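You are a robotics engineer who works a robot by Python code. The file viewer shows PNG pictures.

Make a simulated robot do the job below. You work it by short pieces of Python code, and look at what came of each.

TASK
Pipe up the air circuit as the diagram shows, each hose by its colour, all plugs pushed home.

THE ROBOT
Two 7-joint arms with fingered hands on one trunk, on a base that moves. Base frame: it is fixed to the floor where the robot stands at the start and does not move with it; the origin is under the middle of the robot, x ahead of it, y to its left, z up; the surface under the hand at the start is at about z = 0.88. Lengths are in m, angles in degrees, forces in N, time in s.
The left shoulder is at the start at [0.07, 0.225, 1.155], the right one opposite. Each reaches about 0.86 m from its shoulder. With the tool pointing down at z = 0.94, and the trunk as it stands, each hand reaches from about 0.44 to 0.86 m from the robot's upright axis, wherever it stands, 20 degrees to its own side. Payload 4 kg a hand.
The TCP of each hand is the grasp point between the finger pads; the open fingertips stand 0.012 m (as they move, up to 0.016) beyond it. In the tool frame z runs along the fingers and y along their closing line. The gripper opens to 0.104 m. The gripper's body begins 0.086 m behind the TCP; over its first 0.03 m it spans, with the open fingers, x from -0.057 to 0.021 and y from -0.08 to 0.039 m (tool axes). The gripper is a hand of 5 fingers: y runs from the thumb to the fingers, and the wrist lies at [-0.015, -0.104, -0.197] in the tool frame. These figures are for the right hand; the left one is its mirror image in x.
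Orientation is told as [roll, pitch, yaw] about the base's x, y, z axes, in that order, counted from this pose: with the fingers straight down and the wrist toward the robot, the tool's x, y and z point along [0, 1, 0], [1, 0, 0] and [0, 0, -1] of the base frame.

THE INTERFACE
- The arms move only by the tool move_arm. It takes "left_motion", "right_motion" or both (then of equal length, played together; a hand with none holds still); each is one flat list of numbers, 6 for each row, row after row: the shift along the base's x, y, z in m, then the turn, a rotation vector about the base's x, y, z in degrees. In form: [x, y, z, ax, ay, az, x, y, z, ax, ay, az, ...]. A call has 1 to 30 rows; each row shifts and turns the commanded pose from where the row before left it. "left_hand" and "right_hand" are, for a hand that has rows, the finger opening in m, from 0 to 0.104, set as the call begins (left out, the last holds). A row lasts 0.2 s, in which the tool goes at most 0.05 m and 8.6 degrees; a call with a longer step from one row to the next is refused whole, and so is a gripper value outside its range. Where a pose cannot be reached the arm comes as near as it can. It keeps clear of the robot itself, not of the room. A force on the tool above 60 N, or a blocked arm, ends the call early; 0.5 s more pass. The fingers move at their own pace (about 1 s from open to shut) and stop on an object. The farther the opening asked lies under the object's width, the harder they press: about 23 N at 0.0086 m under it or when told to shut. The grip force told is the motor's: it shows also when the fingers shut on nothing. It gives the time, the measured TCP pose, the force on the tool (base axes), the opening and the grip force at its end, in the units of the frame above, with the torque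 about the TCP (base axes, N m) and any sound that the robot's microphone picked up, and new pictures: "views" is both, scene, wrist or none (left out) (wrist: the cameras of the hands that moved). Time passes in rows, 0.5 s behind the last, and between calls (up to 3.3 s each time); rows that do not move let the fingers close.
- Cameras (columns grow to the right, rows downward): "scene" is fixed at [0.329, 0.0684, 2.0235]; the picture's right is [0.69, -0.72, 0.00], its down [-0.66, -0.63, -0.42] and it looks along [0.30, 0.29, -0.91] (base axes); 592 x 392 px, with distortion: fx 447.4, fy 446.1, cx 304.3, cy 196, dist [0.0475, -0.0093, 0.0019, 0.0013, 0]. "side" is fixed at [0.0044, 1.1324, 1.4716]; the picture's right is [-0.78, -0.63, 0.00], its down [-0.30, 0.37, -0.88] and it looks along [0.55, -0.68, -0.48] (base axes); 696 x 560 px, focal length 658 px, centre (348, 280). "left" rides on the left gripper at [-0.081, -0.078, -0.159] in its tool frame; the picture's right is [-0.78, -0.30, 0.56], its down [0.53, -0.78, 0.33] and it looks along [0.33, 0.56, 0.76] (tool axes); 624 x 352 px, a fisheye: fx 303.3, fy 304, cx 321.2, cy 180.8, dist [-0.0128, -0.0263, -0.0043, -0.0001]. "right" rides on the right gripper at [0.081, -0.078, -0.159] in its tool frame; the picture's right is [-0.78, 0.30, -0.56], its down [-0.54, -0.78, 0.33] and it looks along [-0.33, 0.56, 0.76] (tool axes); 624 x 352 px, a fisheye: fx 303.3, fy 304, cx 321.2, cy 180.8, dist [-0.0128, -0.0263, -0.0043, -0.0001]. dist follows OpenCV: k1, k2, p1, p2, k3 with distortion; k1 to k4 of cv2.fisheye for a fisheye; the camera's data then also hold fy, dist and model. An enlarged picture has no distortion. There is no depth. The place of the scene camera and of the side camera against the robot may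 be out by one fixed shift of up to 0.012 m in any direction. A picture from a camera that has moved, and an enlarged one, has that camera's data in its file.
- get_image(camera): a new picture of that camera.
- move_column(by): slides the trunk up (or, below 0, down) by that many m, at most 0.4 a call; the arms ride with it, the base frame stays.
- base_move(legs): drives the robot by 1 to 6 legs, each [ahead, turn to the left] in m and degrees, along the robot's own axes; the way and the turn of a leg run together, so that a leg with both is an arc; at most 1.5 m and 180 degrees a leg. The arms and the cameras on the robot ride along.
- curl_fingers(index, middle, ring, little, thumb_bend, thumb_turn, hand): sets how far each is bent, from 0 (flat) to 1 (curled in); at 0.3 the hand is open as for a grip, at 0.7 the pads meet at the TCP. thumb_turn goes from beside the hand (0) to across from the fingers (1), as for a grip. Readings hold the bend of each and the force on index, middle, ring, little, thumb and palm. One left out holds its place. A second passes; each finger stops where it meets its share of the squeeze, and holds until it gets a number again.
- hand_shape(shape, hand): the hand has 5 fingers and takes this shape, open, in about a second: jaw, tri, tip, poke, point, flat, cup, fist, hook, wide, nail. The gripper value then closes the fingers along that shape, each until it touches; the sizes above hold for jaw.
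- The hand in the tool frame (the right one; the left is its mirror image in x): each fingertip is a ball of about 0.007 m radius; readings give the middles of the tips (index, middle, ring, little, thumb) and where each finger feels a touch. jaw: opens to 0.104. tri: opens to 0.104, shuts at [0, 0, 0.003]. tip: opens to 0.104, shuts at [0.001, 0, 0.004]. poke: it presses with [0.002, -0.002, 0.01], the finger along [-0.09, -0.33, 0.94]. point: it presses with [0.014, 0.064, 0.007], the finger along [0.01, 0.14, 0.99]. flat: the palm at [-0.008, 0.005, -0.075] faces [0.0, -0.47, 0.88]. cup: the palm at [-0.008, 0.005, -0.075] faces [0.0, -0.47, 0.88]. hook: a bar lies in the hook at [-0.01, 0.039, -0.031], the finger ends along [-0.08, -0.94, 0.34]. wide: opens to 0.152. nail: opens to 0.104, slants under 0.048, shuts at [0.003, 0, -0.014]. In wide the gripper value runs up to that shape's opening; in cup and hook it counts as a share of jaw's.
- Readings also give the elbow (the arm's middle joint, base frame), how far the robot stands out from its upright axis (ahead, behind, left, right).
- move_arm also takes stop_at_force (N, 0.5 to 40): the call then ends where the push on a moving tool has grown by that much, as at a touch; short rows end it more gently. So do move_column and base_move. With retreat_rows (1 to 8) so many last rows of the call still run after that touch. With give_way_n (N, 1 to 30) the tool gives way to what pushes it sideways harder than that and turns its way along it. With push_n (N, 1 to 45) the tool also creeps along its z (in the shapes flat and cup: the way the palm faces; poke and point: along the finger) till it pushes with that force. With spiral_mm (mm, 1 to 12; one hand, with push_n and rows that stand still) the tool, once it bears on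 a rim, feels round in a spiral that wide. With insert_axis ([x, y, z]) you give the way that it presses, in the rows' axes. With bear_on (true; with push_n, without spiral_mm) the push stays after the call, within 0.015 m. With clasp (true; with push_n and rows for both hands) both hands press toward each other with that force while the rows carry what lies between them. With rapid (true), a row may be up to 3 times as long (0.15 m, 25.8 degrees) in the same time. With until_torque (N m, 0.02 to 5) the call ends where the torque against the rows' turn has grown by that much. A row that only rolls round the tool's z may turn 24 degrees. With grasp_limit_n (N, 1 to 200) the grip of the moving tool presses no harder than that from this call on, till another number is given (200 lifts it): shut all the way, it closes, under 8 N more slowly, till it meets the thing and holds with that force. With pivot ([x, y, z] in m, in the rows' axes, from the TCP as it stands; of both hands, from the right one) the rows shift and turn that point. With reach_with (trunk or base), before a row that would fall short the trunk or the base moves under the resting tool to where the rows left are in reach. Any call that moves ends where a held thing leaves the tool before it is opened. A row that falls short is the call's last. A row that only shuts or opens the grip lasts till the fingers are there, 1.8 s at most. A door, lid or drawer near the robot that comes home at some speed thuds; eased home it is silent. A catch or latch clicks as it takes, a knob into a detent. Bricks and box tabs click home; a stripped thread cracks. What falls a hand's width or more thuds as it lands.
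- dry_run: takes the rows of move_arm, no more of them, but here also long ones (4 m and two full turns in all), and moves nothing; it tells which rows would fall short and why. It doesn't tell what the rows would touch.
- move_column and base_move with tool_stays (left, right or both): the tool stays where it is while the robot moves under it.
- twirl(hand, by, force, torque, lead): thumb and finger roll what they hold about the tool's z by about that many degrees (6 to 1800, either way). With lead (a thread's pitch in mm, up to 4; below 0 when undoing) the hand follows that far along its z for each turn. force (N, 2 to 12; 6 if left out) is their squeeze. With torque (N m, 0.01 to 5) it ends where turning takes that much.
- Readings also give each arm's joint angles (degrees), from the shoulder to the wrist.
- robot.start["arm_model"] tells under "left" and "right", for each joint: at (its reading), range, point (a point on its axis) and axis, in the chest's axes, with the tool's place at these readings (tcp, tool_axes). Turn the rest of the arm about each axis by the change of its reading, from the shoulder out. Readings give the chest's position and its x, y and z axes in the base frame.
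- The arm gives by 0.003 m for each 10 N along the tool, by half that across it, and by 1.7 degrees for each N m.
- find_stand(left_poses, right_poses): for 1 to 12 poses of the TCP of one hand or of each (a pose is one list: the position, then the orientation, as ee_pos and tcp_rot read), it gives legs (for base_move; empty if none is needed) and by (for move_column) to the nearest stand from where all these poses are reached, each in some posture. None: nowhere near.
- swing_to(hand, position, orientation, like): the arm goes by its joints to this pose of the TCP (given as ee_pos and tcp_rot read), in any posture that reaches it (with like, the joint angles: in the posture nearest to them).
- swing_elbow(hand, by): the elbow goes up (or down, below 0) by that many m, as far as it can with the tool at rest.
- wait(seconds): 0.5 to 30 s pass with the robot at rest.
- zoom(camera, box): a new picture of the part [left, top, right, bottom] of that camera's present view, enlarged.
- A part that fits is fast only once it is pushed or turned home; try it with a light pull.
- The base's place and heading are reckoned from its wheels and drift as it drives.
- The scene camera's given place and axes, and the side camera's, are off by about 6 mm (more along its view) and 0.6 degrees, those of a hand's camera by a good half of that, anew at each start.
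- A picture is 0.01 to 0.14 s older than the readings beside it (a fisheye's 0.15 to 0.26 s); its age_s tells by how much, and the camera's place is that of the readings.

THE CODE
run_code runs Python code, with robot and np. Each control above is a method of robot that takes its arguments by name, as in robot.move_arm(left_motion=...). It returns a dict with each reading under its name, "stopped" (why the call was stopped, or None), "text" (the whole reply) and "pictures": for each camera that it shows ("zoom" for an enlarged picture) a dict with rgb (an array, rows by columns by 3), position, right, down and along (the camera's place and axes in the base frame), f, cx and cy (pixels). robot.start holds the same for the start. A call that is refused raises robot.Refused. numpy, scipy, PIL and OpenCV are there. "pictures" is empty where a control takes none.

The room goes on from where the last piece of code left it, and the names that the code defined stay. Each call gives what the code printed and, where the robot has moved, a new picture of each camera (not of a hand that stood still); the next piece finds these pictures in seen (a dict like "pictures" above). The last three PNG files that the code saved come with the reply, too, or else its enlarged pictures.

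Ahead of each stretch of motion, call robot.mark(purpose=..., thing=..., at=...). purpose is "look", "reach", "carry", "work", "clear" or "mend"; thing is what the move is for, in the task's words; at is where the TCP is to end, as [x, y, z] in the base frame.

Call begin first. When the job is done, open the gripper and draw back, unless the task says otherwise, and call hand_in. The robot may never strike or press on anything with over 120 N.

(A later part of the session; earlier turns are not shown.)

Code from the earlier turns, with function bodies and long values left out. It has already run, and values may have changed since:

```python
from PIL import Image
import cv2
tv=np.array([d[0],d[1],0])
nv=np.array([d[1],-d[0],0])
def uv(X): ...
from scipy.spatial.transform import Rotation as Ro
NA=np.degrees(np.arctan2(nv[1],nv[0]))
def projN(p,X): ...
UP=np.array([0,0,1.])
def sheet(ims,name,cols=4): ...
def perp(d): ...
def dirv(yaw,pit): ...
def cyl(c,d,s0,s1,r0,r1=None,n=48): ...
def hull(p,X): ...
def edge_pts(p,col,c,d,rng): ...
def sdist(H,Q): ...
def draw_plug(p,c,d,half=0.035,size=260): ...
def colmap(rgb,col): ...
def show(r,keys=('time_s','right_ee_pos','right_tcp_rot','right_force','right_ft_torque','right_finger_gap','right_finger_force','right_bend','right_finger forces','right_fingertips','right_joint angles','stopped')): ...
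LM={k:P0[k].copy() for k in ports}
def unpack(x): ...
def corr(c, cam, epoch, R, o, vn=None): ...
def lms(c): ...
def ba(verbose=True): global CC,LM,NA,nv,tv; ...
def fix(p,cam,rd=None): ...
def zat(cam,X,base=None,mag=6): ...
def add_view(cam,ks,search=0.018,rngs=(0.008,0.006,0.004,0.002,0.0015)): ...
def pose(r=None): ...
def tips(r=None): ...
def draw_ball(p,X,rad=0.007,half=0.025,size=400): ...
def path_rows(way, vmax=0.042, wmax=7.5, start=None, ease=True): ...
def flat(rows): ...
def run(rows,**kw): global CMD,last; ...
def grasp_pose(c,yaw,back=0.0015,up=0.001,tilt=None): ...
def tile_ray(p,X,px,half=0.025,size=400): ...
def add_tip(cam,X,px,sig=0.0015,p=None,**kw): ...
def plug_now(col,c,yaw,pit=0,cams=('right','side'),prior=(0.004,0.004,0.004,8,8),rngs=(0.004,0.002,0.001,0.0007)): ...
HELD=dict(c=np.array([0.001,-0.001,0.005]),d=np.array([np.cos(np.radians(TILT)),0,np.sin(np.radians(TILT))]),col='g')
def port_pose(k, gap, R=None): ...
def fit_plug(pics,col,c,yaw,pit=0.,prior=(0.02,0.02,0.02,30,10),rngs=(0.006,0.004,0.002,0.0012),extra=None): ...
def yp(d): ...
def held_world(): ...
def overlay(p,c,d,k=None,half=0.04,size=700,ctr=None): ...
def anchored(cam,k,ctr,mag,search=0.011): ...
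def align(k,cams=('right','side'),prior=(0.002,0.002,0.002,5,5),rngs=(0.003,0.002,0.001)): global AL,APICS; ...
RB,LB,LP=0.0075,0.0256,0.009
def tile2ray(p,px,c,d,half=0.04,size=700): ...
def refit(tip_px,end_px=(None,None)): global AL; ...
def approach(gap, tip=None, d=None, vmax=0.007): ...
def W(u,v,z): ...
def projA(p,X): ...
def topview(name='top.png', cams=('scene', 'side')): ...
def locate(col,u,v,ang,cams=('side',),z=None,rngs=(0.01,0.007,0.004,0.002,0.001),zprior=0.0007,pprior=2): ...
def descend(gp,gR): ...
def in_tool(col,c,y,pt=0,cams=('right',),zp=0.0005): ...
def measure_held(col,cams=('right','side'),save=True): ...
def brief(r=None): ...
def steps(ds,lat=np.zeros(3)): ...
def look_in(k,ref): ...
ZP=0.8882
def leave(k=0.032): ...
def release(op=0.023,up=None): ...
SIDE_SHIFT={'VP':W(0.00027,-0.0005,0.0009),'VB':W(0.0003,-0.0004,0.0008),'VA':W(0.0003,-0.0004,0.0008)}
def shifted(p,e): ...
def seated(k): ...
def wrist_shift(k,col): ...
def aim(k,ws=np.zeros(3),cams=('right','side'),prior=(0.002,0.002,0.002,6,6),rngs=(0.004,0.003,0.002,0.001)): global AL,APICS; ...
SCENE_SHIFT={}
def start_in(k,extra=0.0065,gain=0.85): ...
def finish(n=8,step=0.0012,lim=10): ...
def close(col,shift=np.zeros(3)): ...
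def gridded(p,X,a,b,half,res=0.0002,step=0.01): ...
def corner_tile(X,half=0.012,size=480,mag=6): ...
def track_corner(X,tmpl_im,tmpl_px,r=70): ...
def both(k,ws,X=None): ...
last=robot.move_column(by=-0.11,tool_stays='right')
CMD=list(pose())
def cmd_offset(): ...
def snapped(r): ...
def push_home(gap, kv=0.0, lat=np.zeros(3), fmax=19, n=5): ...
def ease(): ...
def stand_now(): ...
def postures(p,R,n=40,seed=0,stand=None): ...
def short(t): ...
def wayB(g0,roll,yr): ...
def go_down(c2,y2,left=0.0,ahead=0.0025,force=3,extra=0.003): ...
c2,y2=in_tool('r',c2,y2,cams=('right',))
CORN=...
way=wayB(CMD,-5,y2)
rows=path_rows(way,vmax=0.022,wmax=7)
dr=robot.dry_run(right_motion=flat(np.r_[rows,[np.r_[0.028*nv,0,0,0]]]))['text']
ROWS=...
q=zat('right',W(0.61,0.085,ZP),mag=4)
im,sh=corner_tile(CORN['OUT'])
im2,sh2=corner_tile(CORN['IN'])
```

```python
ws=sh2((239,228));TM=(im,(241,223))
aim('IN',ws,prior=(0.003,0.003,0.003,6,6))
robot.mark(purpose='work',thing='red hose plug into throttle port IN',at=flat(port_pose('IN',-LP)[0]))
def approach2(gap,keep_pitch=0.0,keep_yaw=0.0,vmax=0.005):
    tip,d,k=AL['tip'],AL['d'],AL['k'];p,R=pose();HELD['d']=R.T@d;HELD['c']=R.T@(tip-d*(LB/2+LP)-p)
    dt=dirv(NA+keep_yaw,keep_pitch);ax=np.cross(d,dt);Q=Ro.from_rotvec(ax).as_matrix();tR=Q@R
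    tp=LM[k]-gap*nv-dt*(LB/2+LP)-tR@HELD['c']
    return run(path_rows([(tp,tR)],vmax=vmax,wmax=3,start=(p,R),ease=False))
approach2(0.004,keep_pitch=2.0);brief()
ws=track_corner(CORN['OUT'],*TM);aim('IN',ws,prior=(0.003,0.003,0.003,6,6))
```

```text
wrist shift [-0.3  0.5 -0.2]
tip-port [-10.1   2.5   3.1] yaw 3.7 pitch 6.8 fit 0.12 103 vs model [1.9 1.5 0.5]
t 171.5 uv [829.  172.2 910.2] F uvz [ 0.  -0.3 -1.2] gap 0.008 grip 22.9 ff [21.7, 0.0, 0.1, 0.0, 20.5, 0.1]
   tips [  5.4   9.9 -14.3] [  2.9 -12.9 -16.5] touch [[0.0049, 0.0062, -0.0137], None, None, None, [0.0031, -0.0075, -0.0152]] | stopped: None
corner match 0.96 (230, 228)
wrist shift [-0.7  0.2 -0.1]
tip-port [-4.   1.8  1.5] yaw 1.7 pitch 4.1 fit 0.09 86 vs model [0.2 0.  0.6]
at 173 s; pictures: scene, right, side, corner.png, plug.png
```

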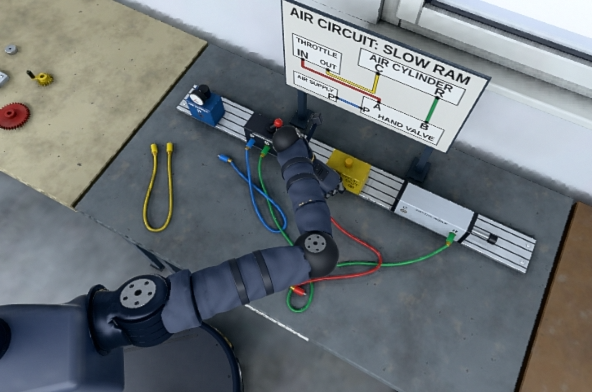

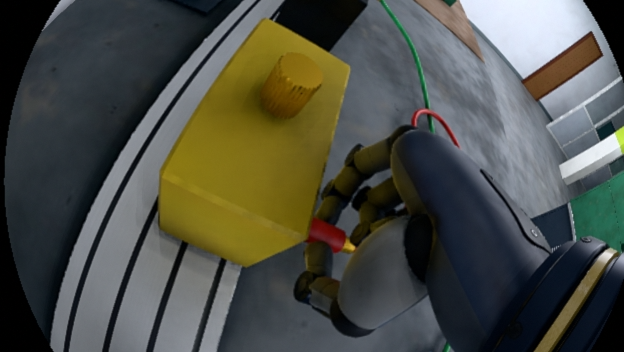

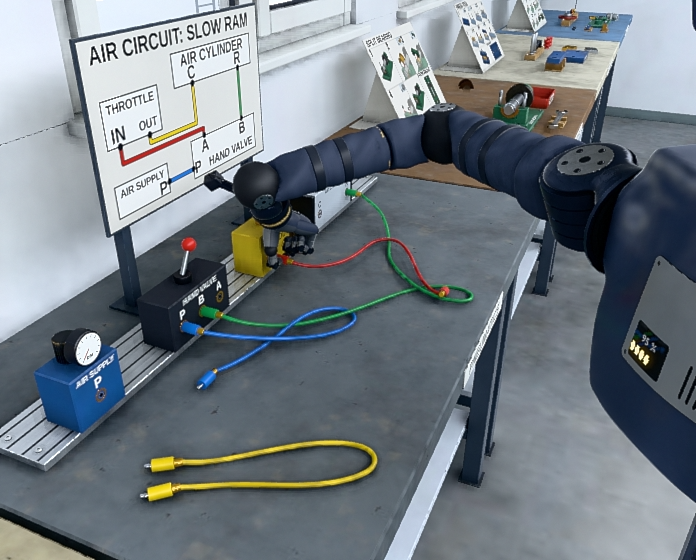

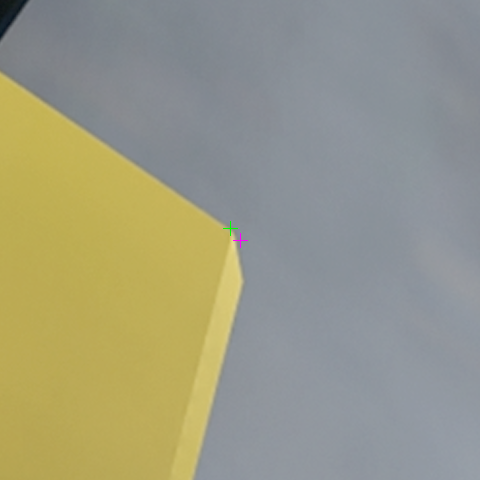

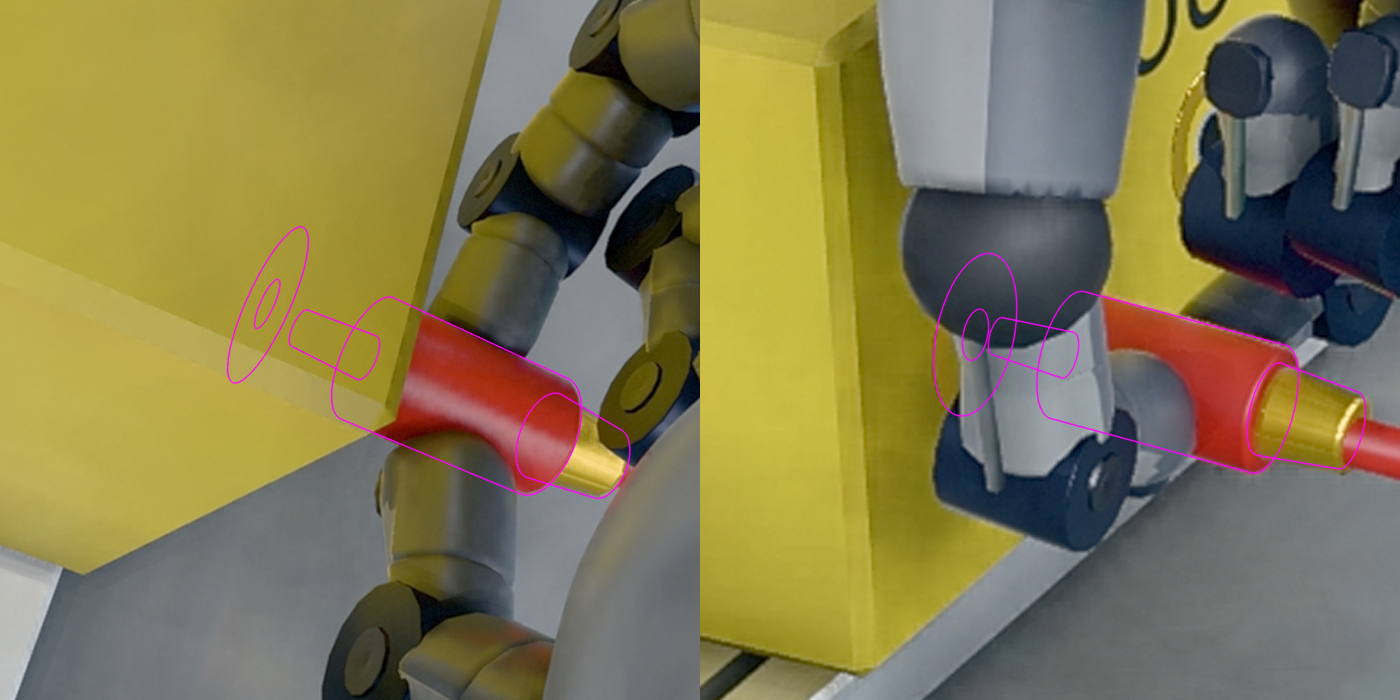

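```python
ok=push_home(0.004,kv=0.1,lat=-0.0016*tv-0.0011*UP);print(ok)
aim('IN',ws)
```

```text
t 177.9 uv [838.3 168.7 909.5] F uvz [-7.7 -0.7 -1.3] gap 0.0081 grip 22.4 ff [21.3, 0.0, 0.1, 0.0, 21.2, 0.0]
   tips [  3.7   9.4 -14. ] [  0.5 -13.  -16. ] touch [[0.0023, 0.0063, -0.0145], None, None, None, [0.0018, -0.0081, -0.0151]] | stopped: None
t 179.1 uv [838.1 168.6 908.4] F uvz [-13.1  -0.4  -0.8] gap 0.0081 grip 23.2 ff [20.8, 0.0, 0.0, 0.0, 21.4, 0.0]
   tips [  3.7   9.4 -14. ] [  2.4 -13.  -15.2] touch [[0.0029, 0.0068, -0.0139], None, None, None, [0.0025, -0.0084, -0.0149]] | stopped: None
t 180.4 uv [842.1 167.6 909.4] F uvz [-16.4  -0.6  -0.9] gap 0.008 grip 23.1 ff [18.5, 0.0, 0.0, 0.0, 20.0, 0.0]
   tips [  5.3  10.  -13.6] [ -0.8 -12.1 -16. ] touch [[0.004, 0.0063, -0.0139], None, None, None, [0.0001, -0.0077, -0.0166]] | stopped: None
t 181.5 uv [844.7 168.8 910.5] F uvz [-19.6  -0.9  -0.5] gap 0.0077 grip 22.6 ff [17.7, 0.0, 0.1, 0.0, 20.8, 0.0]
   tips [  5.3  10.  -13.6] [ -3.8 -12.1 -15.2] touch [[0.0041, 0.0059, -0.014], None, None, None, [-0.0013, -0.0069, -0.0159]] | stopped: None
False
tip-port [ 4.8 -1.7 -0.4] yaw 2.4 pitch -0.3 fit 0.11 58 vs model [-7.  -0.3  0.2]
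at 182 s; pictures: scene, right, left, side, plug.png
```

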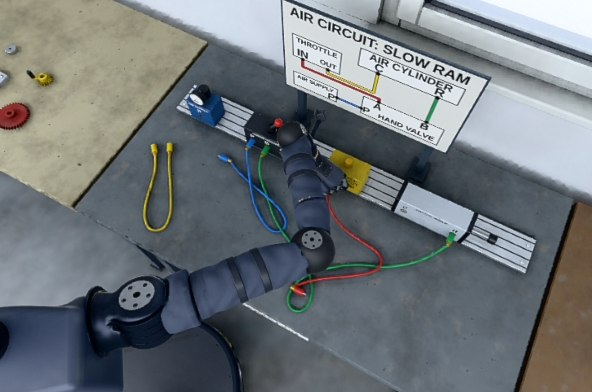

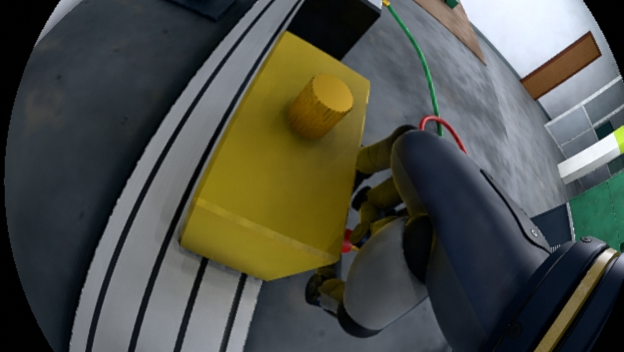

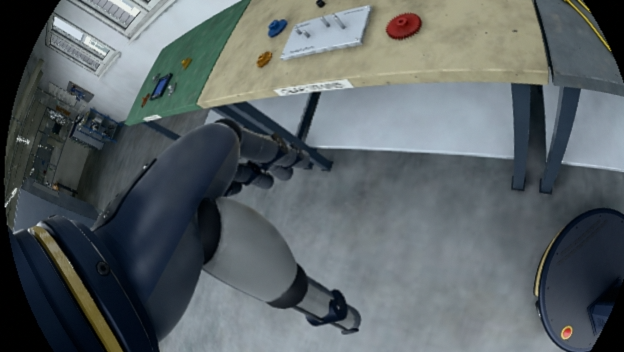

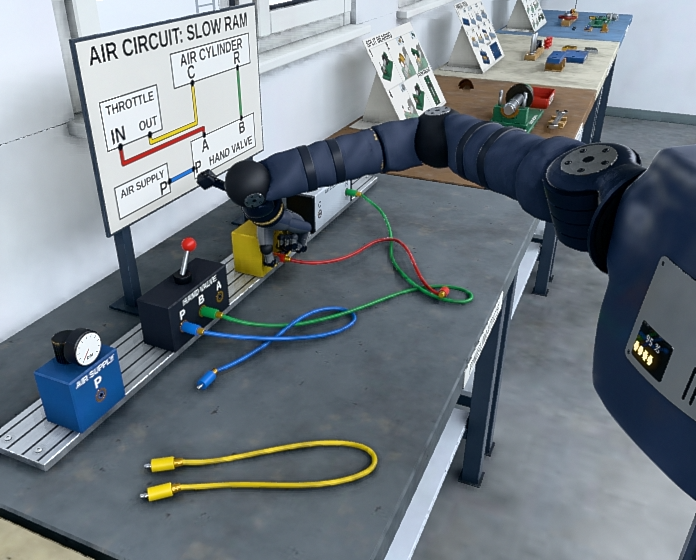

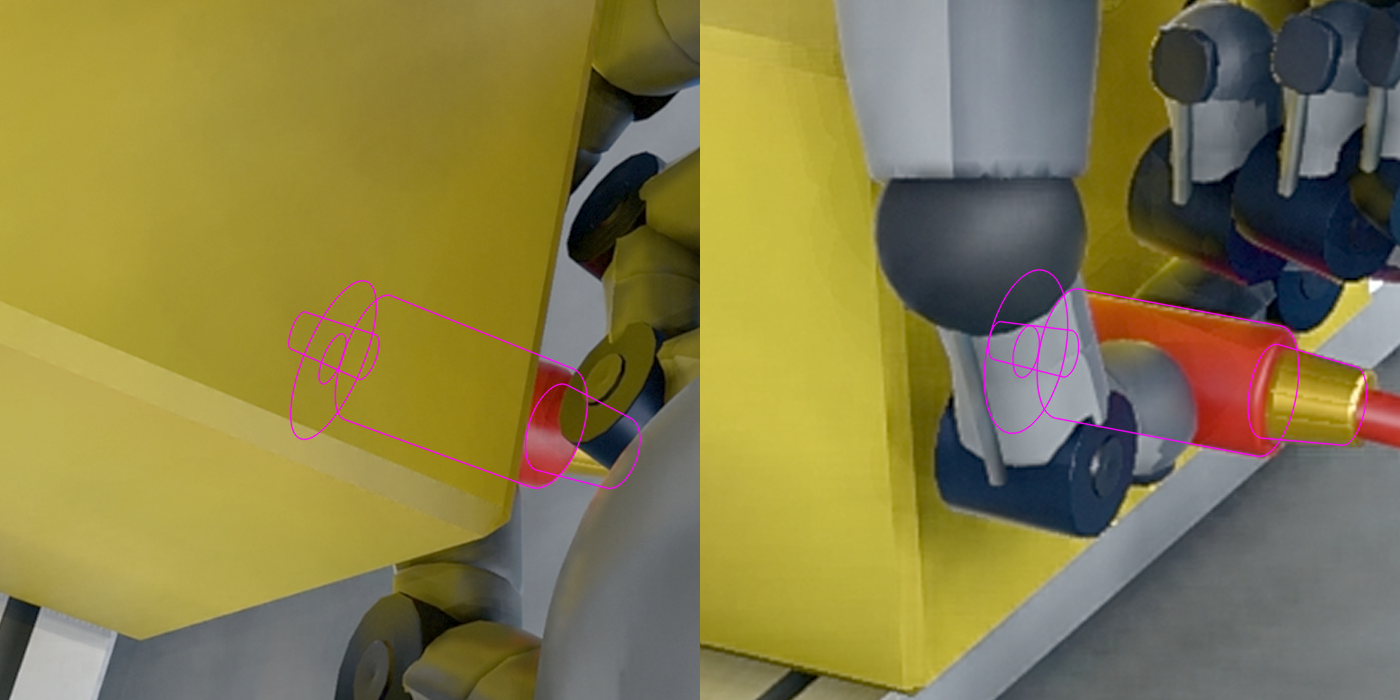

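```python
show(last)
def portM(k,r=None):
    r=r or last;p,R=pose(r);F=np.array(r.get('right_mean force',r['right_force']));T=np.array(r['right_ft_torque'])
    M=T+np.cross(p-(LM[k]+0.002*nv),F);print('F',np.round(uv(F),1),'M about port (u,v,z)',np.round(uv(M),3));return uv(M)
portM('IN')
print([k for k in last.keys()])
s2=track_corner(CORN['OUT'],*TM) if isinstance(TM,tuple) else print(type(TM))
q=zat('scene',LM['IN']-0.02*nv);Image.fromarray(q['rgb']).save('sc.png')
q=zat('right',LM['IN']-0.01*nv+0.01*UP,mag=2.5);Image.fromarray((255*(q['rgb']/255.)**0.6).astype(np.uint8)).save('wr.png')
```

```text
time_s: 181.5
right_ee_pos: [0.7636, 0.3987, 0.9105]
right_tcp_rot: [4.5, -0.2, -79.7]
right_force: [-19.1, -5.6, -0.6]
right_mean force: [-18.56, -6.33, -0.52]
right_ft_torque: [0.11, -0.27, -0.02]
right_finger_gap: 0.0077
right_finger_force: 22.6
right_bend: [0.75, 1.0, 1.0, 1.0, 0.5, 1.0]
right_finger forces: [17.7, 0.0, 0.1, 0.0, 20.8, 0.0]
right_fingertips: [[0.0053, 0.01, -0.0136], [-0.008, -0.0031, -0.058], [-0.0256, -0.0041, -0.0647], [-0.0367, -0.0046, -0.07], [-0.0038, -0.0121, -0.0152]]
right_touch: [[0.0041, 0.0059, -0.014], -, -, -, [-0.0013, -0.0069, -0.0159]]
right_joint angles: [66.8, 82.7, -76.7, 83.3, -120.2, 104.5, -43.3]
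right_elbow: [0.5345, 0.2546, 1.1556]
right joints allow a turn about the tool's z of: [240.0, -110.0]
robot x, y, heading: [0.0032, 0.4514, 56.5]
chest position: [0.0007, 0.45, 1.1773]
F [-19.6  -0.9  -0.5] M about port (u,v,z) [ 0.017  0.027 -0.056]
['stopped', 'text', 'time_s', 'left_ee_pos', 'left_tcp_rot', 'left_force', 'left_mean force', 'left_ft_torque', 'left_finger_gap', 'left_finger_force', 'left_shape', 'left_bend', 'left_finger forces', 'left_fingertips', 'left_joint angles', 'left_elbow', 'right_ee_pos', 'right_tcp_rot', 'right_force', 'right_mean force', 'right_ft_torque', 'right_finger_gap', 'right_finger_force', 'right_shape', 'right_bend', 'right_finger forces', 'right_fingertips', 'right_touch', 'right_joint angles', 'right_elbow', "right joints allow a turn about the tool's z of", 'trunk travel left (down, up)', 'robot x, y, heading', 'stands out', 'chest position', 'chest axes', 'pictures']
corner match 0.94 (228, 243)
wrist shift [-0.4 -0.1  0.4]
at 182 s; pictures: corner.png, sc.png, wr.png
```

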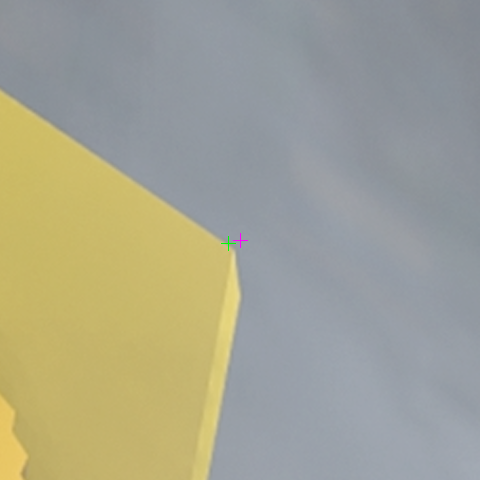

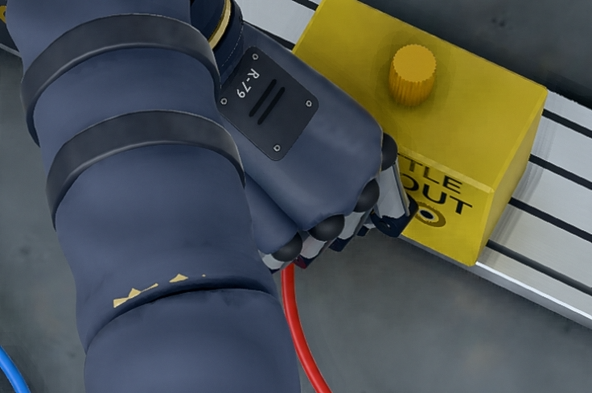

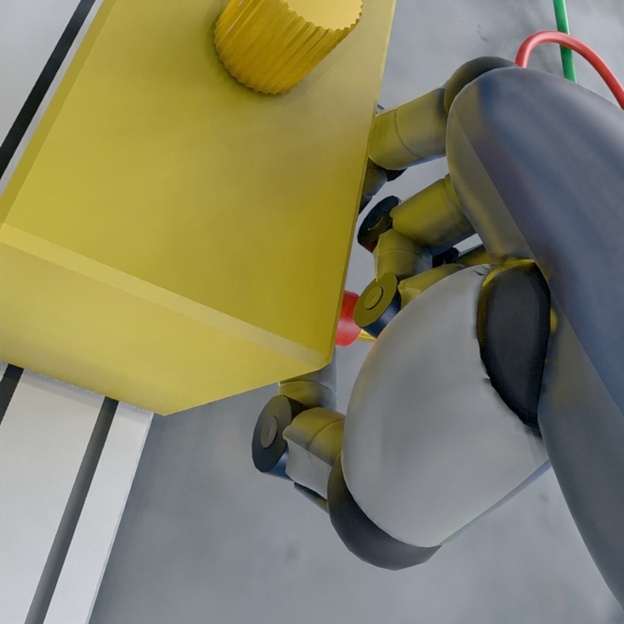

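```python
rows=[np.r_[0.0011*tv+0.0002*UP,0,0,-1.5]]*2+[np.zeros(6)]*3
run(rows);brief();portM('IN');print(snapped(last))
```

```text
t 182.6 uv [844.1 168.5 909.8] F uvz [-19.1  -3.3  -0.7] gap 0.0071 grip 23.1 ff [20.3, 0.0, 0.0, 0.1, 19.5, 0.1]
   tips [  5.3  10.  -13.6] [ -3.  -11.5 -17.1] touch [[0.0037, 0.0066, -0.0144], None, None, None, [-0.0026, -0.0068, -0.0157]] | stopped: None
F [-19.1  -3.3  -0.7] M about port (u,v,z) [-0.027  0.06  -0.029]
False
at 183 s; pictures: scene, right, side
```

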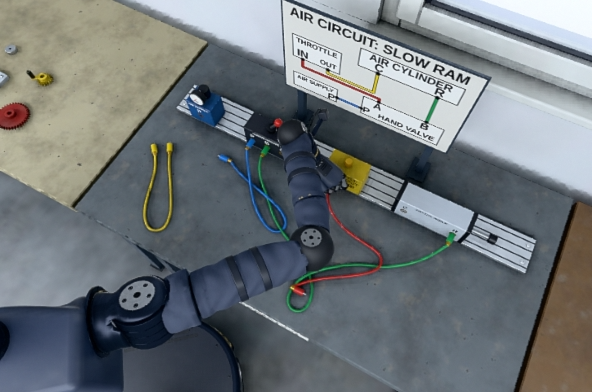

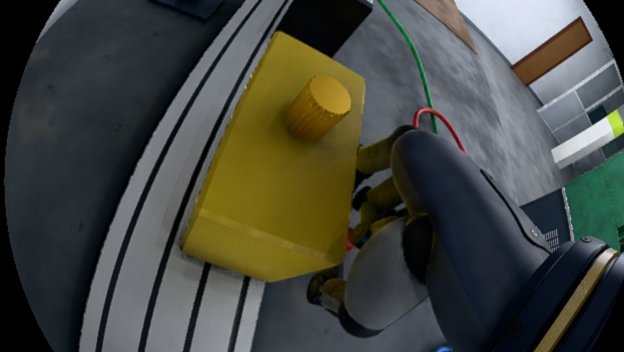

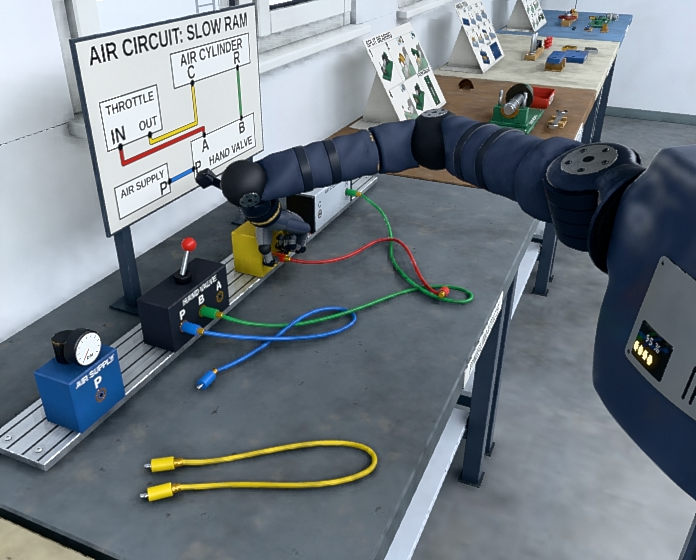

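```python
ws=track_corner(CORN['OUT'],*TM)
HELD['c']=pose()[1].T@(AL['c']-pose()[0]);HELD['d']=pose()[1].T@AL['d']
aim('IN',ws)
q=zat('side',LM['IN']-0.01*nv+0.005*UP,mag=6);im=q['rgb'];m=projN(q,LM['IN']-0.01*nv+0.005*UP).astype(int)
c=im[max(m[1]-150,0):m[1]+150,max(m[0]-170,0):m[0]+170];Image.fromarray(cv2.resize(c,None,fx=3,fy=3,interpolation=cv2.INTER_CUBIC)).save('sd.png')
print(uv(CMD[0])*1000, SIDE_SHIFT)
```

```text
corner match 0.95 (238, 269)
wrist shift [ 0.6 -0.8  0.8]
tip-port [ 4.8 -1.6 -1.3] yaw 3.8 pitch -1.9 fit 0.08 57 vs model [ 0.1 -0.5 -0.4]
[851.3893 172.7044 908.9477] {'VP': array([ 0.0004, -0.0004,  0.0009]), 'VB': array([ 0.0004, -0.0003,  0.0009]), 'VA': array([ 0.0004, -0.0003,  0.0009]), 'SP': array([ 0.0004, -0.0004,  0.0007]), 'IN': array([ 0.0004, -0.0003,  0.0011]), 'OUT': array([ 0.0004, -0.0003,  0.0011]), 'C': array([ 0.0004, -0.0003,  0.0011]), 'R': array([ 0.0004, -0.0003,  0.0012])}
at 183 s; pictures: corner.png, plug.png, sd.png
```

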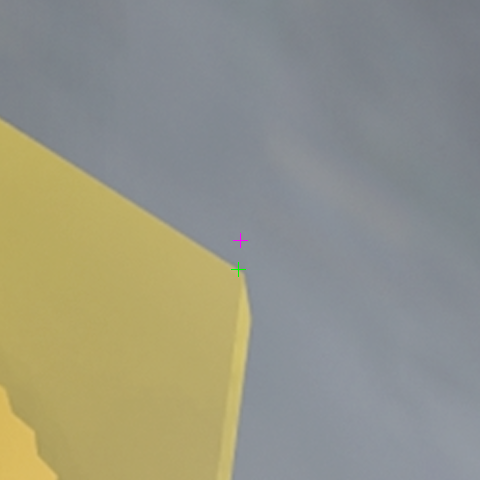

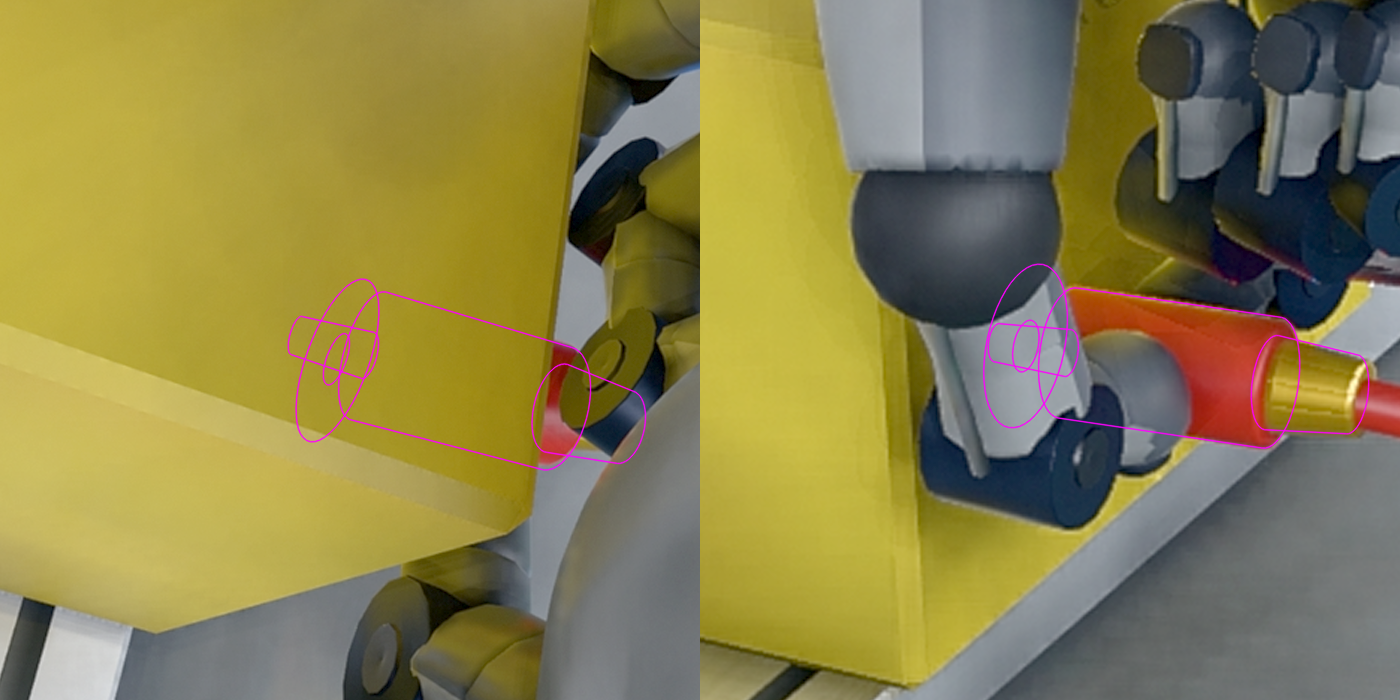

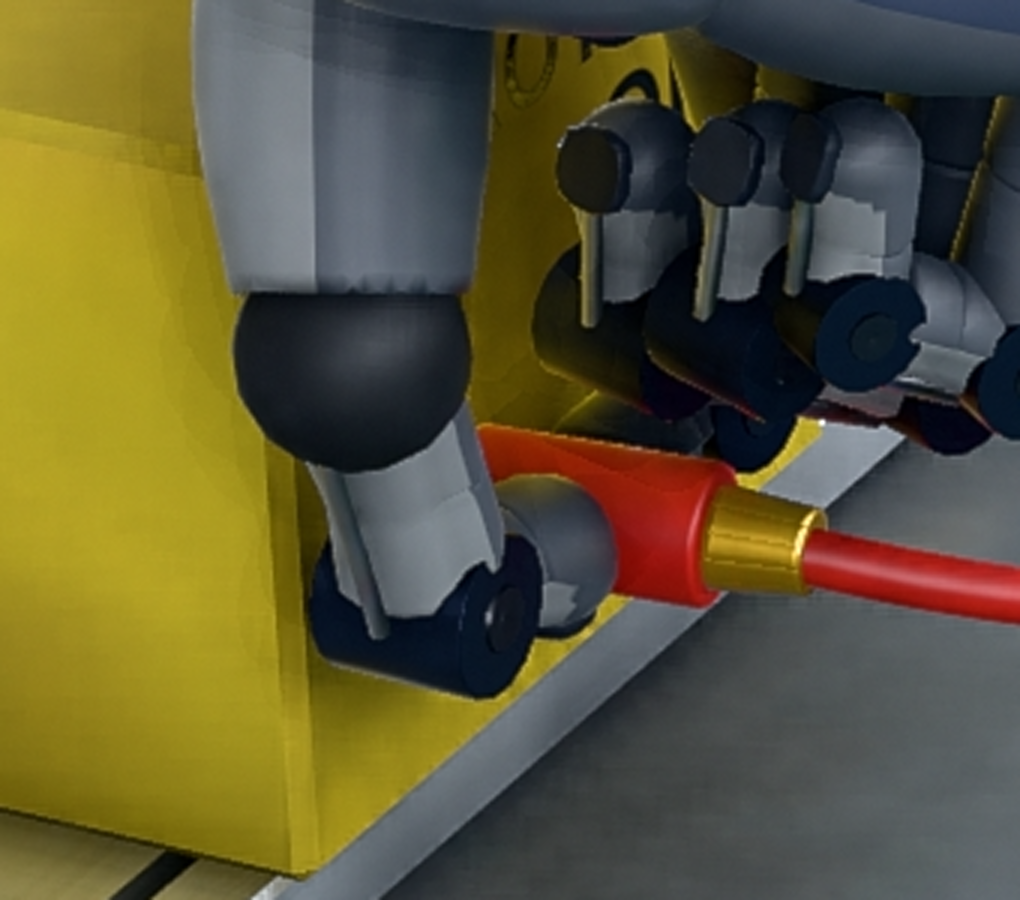

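```python
for i in range(3):
    run([np.r_[0.001*tv,0,0,0]]*2+[np.zeros(6)]*2);brief();M=portM('IN')
    if snapped(last) or last['stopped'] or uv(pose()[0])[1]>0.1715: break
print(snapped(last))
```

```text
t 183.5 uv [845.5 169.2 909.4] F uvz [-17.   -5.6  -0.9] gap 0.0071 grip 23.0 ff [21.4, 0.0, 0.0, 0.0, 17.9, 0.0]
   tips [  4.5  10.6 -12.9] [ -3.  -11.5 -17.1] touch [[0.0044, 0.0067, -0.0139], None, None, None, [-0.0024, -0.0061, -0.0163]] | stopped: None
F [-17.   -5.6  -0.9] M about port (u,v,z) [-0.017 -0.007 -0.022]
t 184.6 uv [847.8 173.  908.9] F uvz [-14.5  -5.6  -0.5] gap 0.0076 grip 23.5 ff [23.1, 0.0, 0.0, 0.1, 18.0, 0.0]
   tips [  4.5  10.6 -12.9] [ -1.9 -11.7 -17.7] touch [[0.0039, 0.0089, -0.0138], None, None, None, [-0.0012, -0.0051, -0.0157]] | stopped: None
   >> heard: snap
F [-14.5  -5.6  -0.5] M about port (u,v,z) [-0.029  0.047  0.025]
True
at 185 s; pictures: scene, right, side
```

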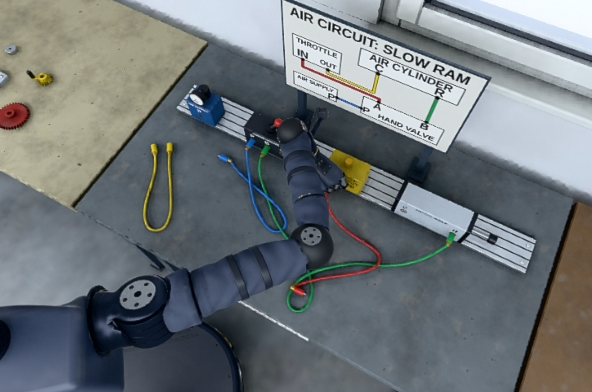

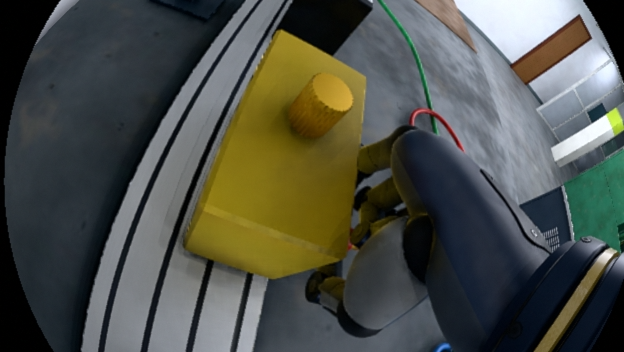

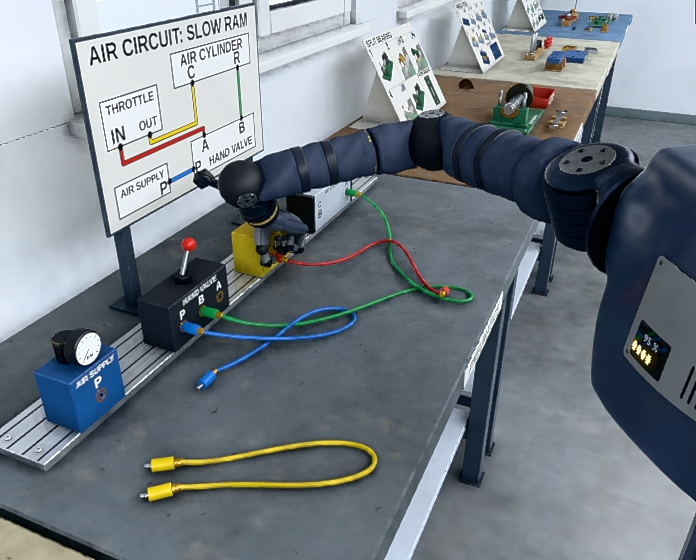

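```python
HELD['c']=pose()[1].T@(seated('IN')-pose()[0]);HELD['d']=pose()[1].T@nv
aim('IN',ws,cams=('side',),prior=(0.003,0.001,0.001,2,2))
if uv(AL['tip']-LM['IN'])[0]>0.008:
    F=uv(np.array(last['right_mean force']))
    run([np.r_[F[0]*0.0004*nv-0.004*tv,0,0,0]]);brief()
    release(0.024)
```

```text
tip-port [ 7.7  0.3 -0.1] yaw -0.1 pitch 0.1 fit 0.09 48 vs model [-1.5  0.3 -0.1]
at 185 s; pictures: plug.png
```

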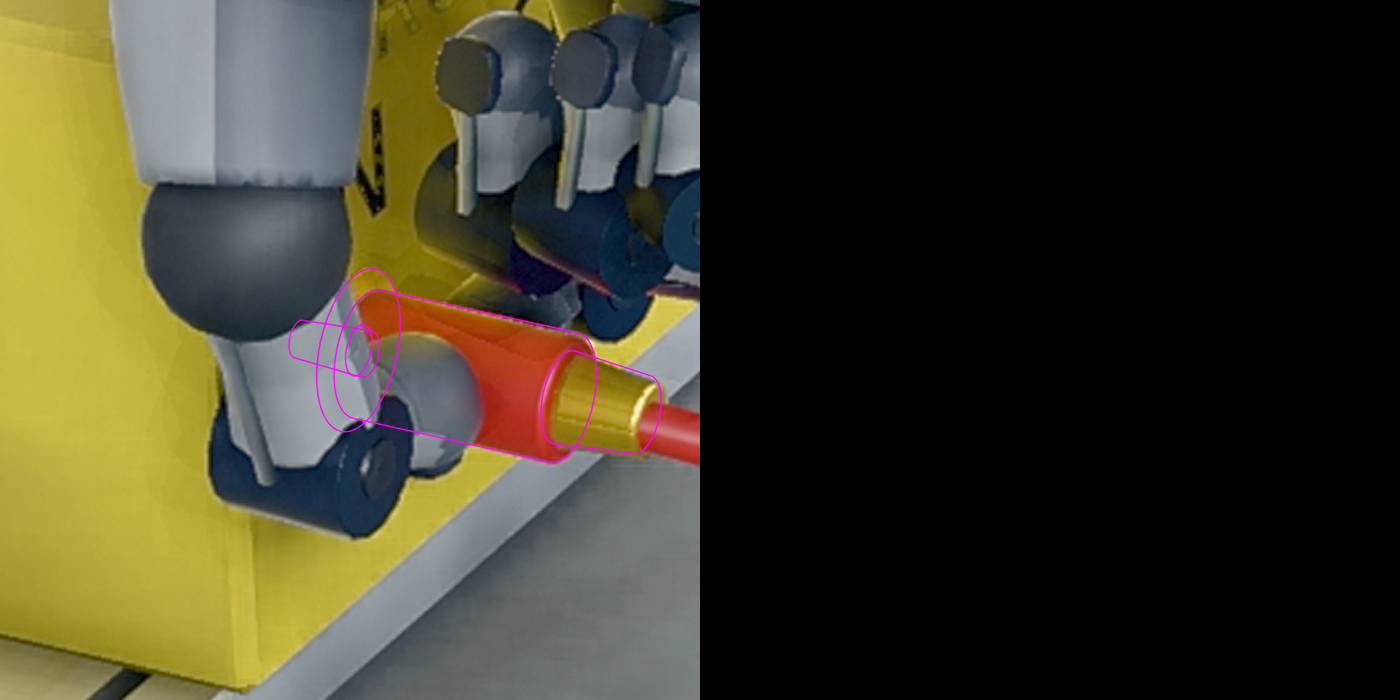

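```python
def depth(k,col,cams=('side',)):
    c=seated(k);pics=[shifted(zat(cam,c,mag=6),(SIDE_SHIFT if cam=='side' else SCENE_SHIFT)[k]) for cam in cams]
    c2,y2,p2,e,n=fit_plug(pics,col,c,NA,0,prior=(0.003,0.003,0.0003,1,1),rngs=(0.003,0.002,0.001));d2=dirv(y2,p2)
    print(k,'tip-port',np.round(uv(c2+d2*(LB/2+LP)-LM[k])*1000,1),round(y2-NA,1),round(p2,1),round(e,2),n);return pics[0]
def tile(q,X,half=0.028,size=520):
    sc=q['f']/((X-q['position'])@q['along']);m=projN(q,X);k=size/(2*half*sc)
    M=np.array([[k,0,size/2-k*m[0]],[0,k,size/2-k*m[1]]]);im=cv2.warpAffine(q['rgb'],M,(size,size),flags=cv2.INTER_CUBIC)
    return (255*(im/255.)**0.75).astype(np.uint8)
ims=[]
for k,col in [('VP','blue'),('VB','green'),('IN','red'),('R','green')]:
    q=depth(k,col);ims.append(tile(q,LM[k]-0.01*nv))
sheet(ims,'cmp.png',2)
```

```text
Traceback (most recent call last):
  File "code100", line 3, in depth
    c2,y2,p2,e,n=fit_plug(pics,col,c,NA,0,prior=(0.003,0.003,0.0003,1,1),rngs=(0.003,0.002,0.001));d2=dirv(y2,p2)
                 ~~~~~~~~^^^^^^^^^^^^^^^^^^^^^^^^^^^^^^^^^^^^^^^^^^^^^^^^^^^^^^^^^^^^^^^^^^^^^^^^^
  File "code26", line 5, in fit_plug
    E=[edge_pts(p,col,x[:3]/1000,dirv(*x[3:]),rng) for p in pics]
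       ~~~~~~~~^^^^^^^^^^^^^^^^^^^^^^^^^^^^^^^^^^^
  File "code13", line 19, in edge_pts
    H=hull(p,cyl(c,d,-LB/2,LB/2,RB));cm=colmap(p['rgb'],col);Hc=np.r_[H,H[:1]];s=np.r_[0,np.cumsum(np.linalg.norm(np.diff(Hc,axis=0),axis=1))]
                                        ~~~~~~^^^^^^^^^^^^^^
  File "code14", line 9, in colmap
    return np.clip(s/0.36,0,1)
                   ^
UnboundLocalError: cannot access local variable 's' where it is not associated with a value
at 185 s; pictures: 670_zoom.png
```

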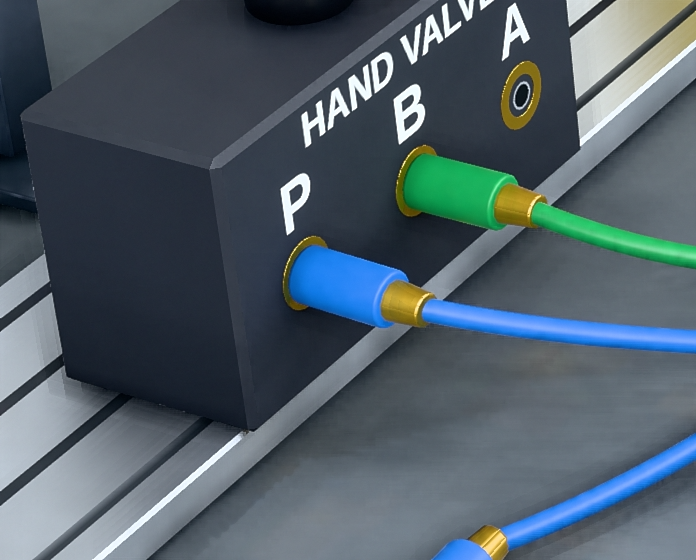

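```python
print(HELD['col'])
ims=[]
for k,col in [('VP','b'),('VB','g'),('IN','r'),('R','g')]:
    q=depth(k,col);ims.append(tile(q,LM[k]-0.01*nv))
sheet(ims,'cmp.png',2)
```

```text
r
VP tip-port [8.8 0.2 0. ] -0.0 0.1 0.18 77
VB tip-port [ 8.7 -0.1 -0.1] 0.2 -0.2 0.11 78
IN tip-port [7.6 0.5 0. ] -0.1 0.1 0.09 48
R tip-port [9.1 0.  0.1] -0.1 0.2 0.17 78
at 185 s; pictures: cmp.png
```

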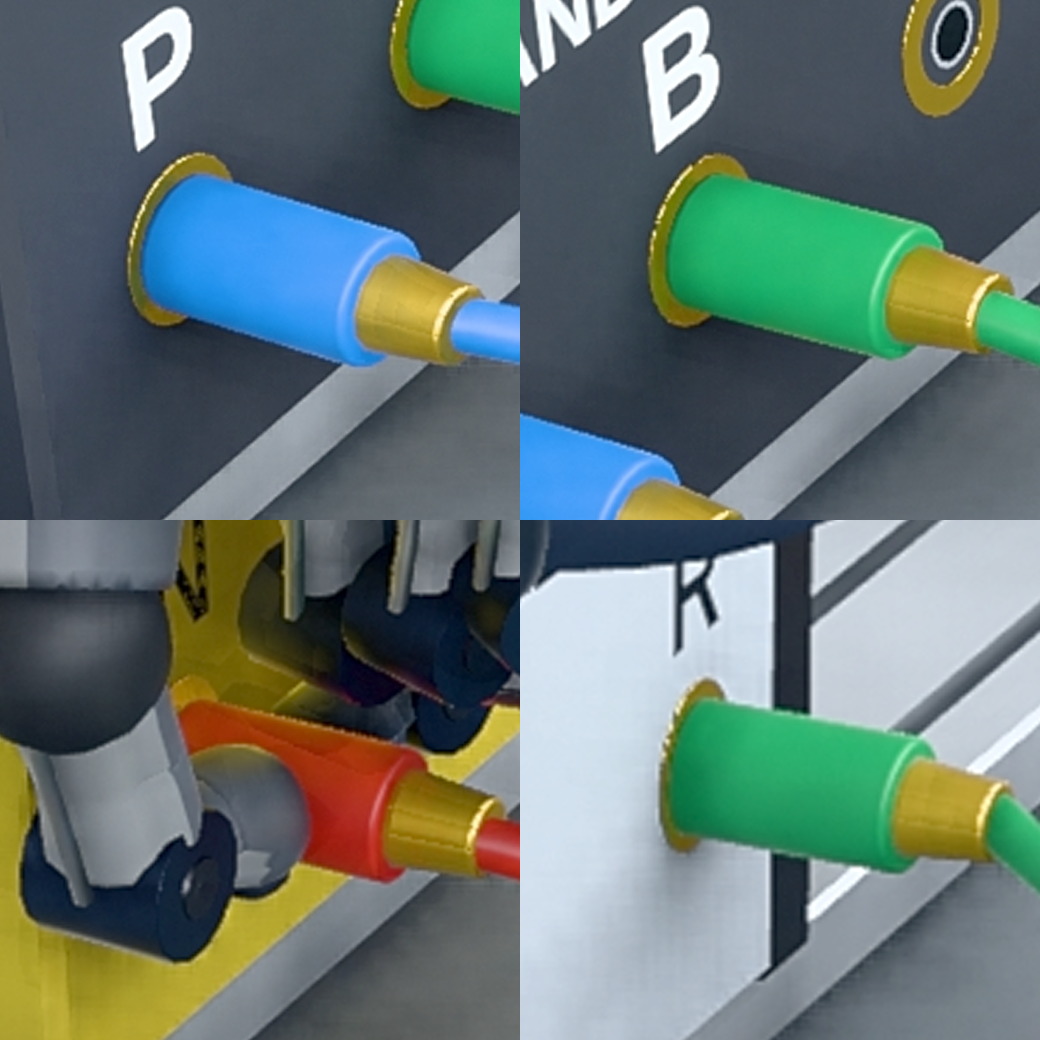

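```python
run([np.r_[0.001*nv-0.0008*tv,0,0,0]]*2+[np.zeros(6)]*2);brief();M=portM('IN')
q=depth('IN','r');ims[2]=tile(q,LM['IN']-0.01*nv);sheet(ims,'cmp.png',2)
```

```text
t 185.5 uv [847.9 171.7 910.5] F uvz [-13.6  -4.6  -1.2] gap 0.0074 grip 23.0 ff [22.4, 0.1, 0.0, 0.1, 19.3, 0.0]
   tips [  4.5  10.6 -12.9] [ -2.  -10.6 -17.4] touch [[0.0042, 0.0079, -0.0138], None, None, None, [-0.0014, -0.0065, -0.0154]] | stopped: None
F [-13.6  -4.6  -1.2] M about port (u,v,z) [0.009 0.041 0.033]
IN tip-port [ 9.1 -0.8 -0. ] 0.1 -0.1 0.09 48
at 186 s; pictures: scene, side, cmp.png
```

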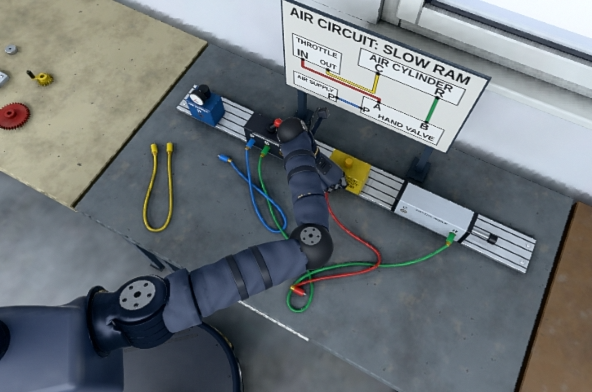

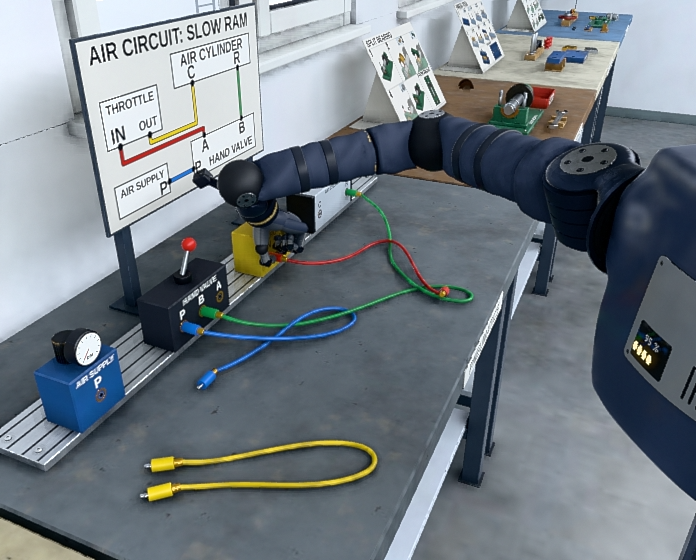

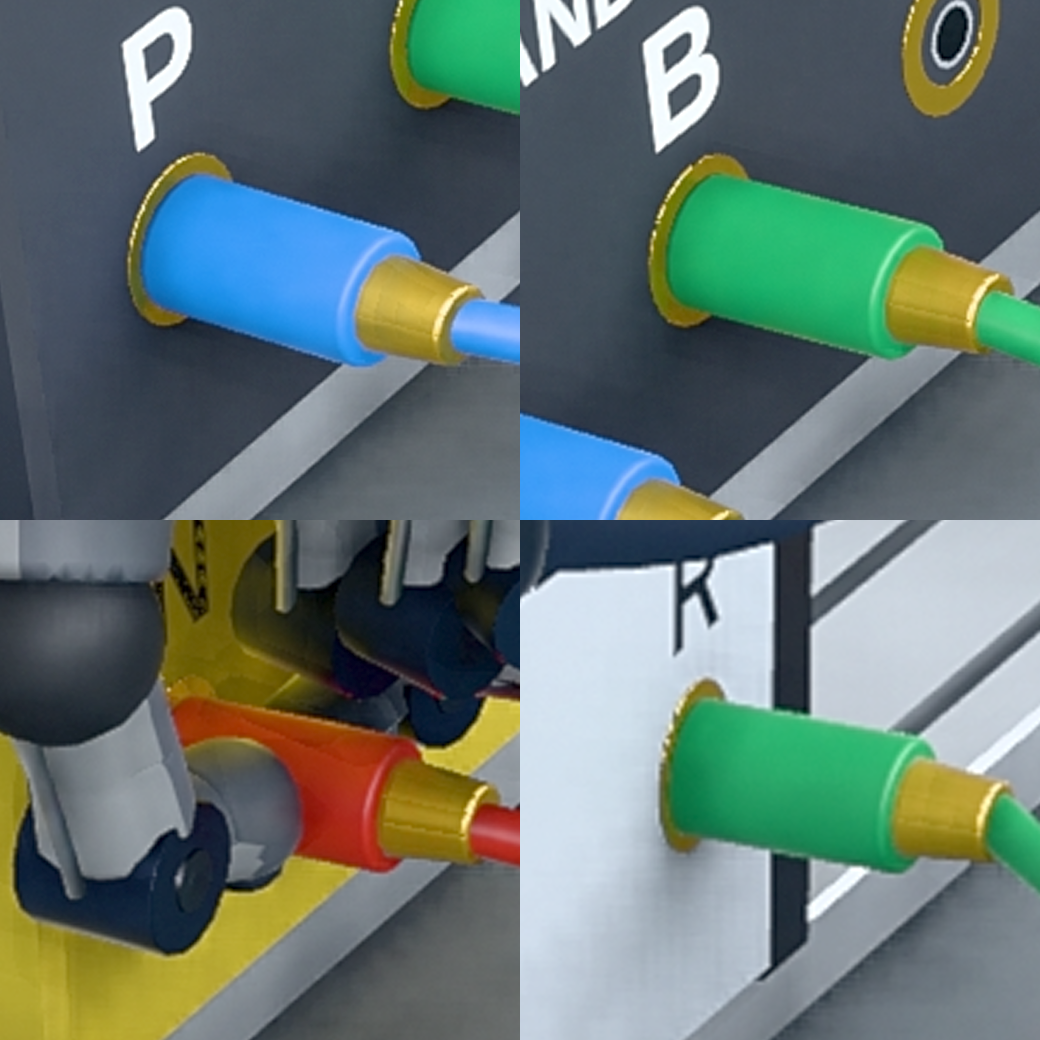

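```python
def ease2():
    p,R=pose();d=p-CMD[0];F=uv(np.array(last.get('right_mean force',last['right_force'])))
    run([np.r_[d+F[0]*0.0002*nv,0,0,0]]);brief()
ease2();release(0.024)
q=depth('IN','r');ims[2]=tile(q,LM['IN']-0.01*nv);sheet(ims,'cmp.png',2)
X=W(0.55,0.11,0.89)
a=zat('side',X,mag=5);b=zat('scene',X,mag=6)
Image.fromarray(a['rgb']).save('sd.png');Image.fromarray(cv2.resize(b['rgb'],None,fx=1.6,fy=1.6,interpolation=cv2.INTER_CUBIC)).save('sc.png')
```

```text
t 186.1 uv [847.9 171.6 909.9] F uvz [-1.  -1.9 -0.2] gap 0.0075 grip 22.6 ff [22.7, 0.0, 0.0, 0.1, 20.6, 0.1]
   tips [  4.2  10.4 -12.5] [ -1.6 -11.2 -17.6] touch [[0.003, 0.0085, -0.0143], None, None, None, [0.0001, -0.0065, -0.0158]] | stopped: None
t 187.5 uv [828.3 171.7 942.4] F uvz [ 0.4 -0.  -0.2] gap 0.0242 grip 0.1 ff [0.1, 0.0, 0.0, 0.0, 0.0, 0.0]
   tips [  2.2  19.5 -14.1] [  2.1 -20.3 -15.5] touch None | stopped: None
IN tip-port [ 9.7  0.6 -0. ] 0.1 -0.1 0.36 61
at 187 s; pictures: scene, right, side, cmp.png, sd.png, sc.png
```

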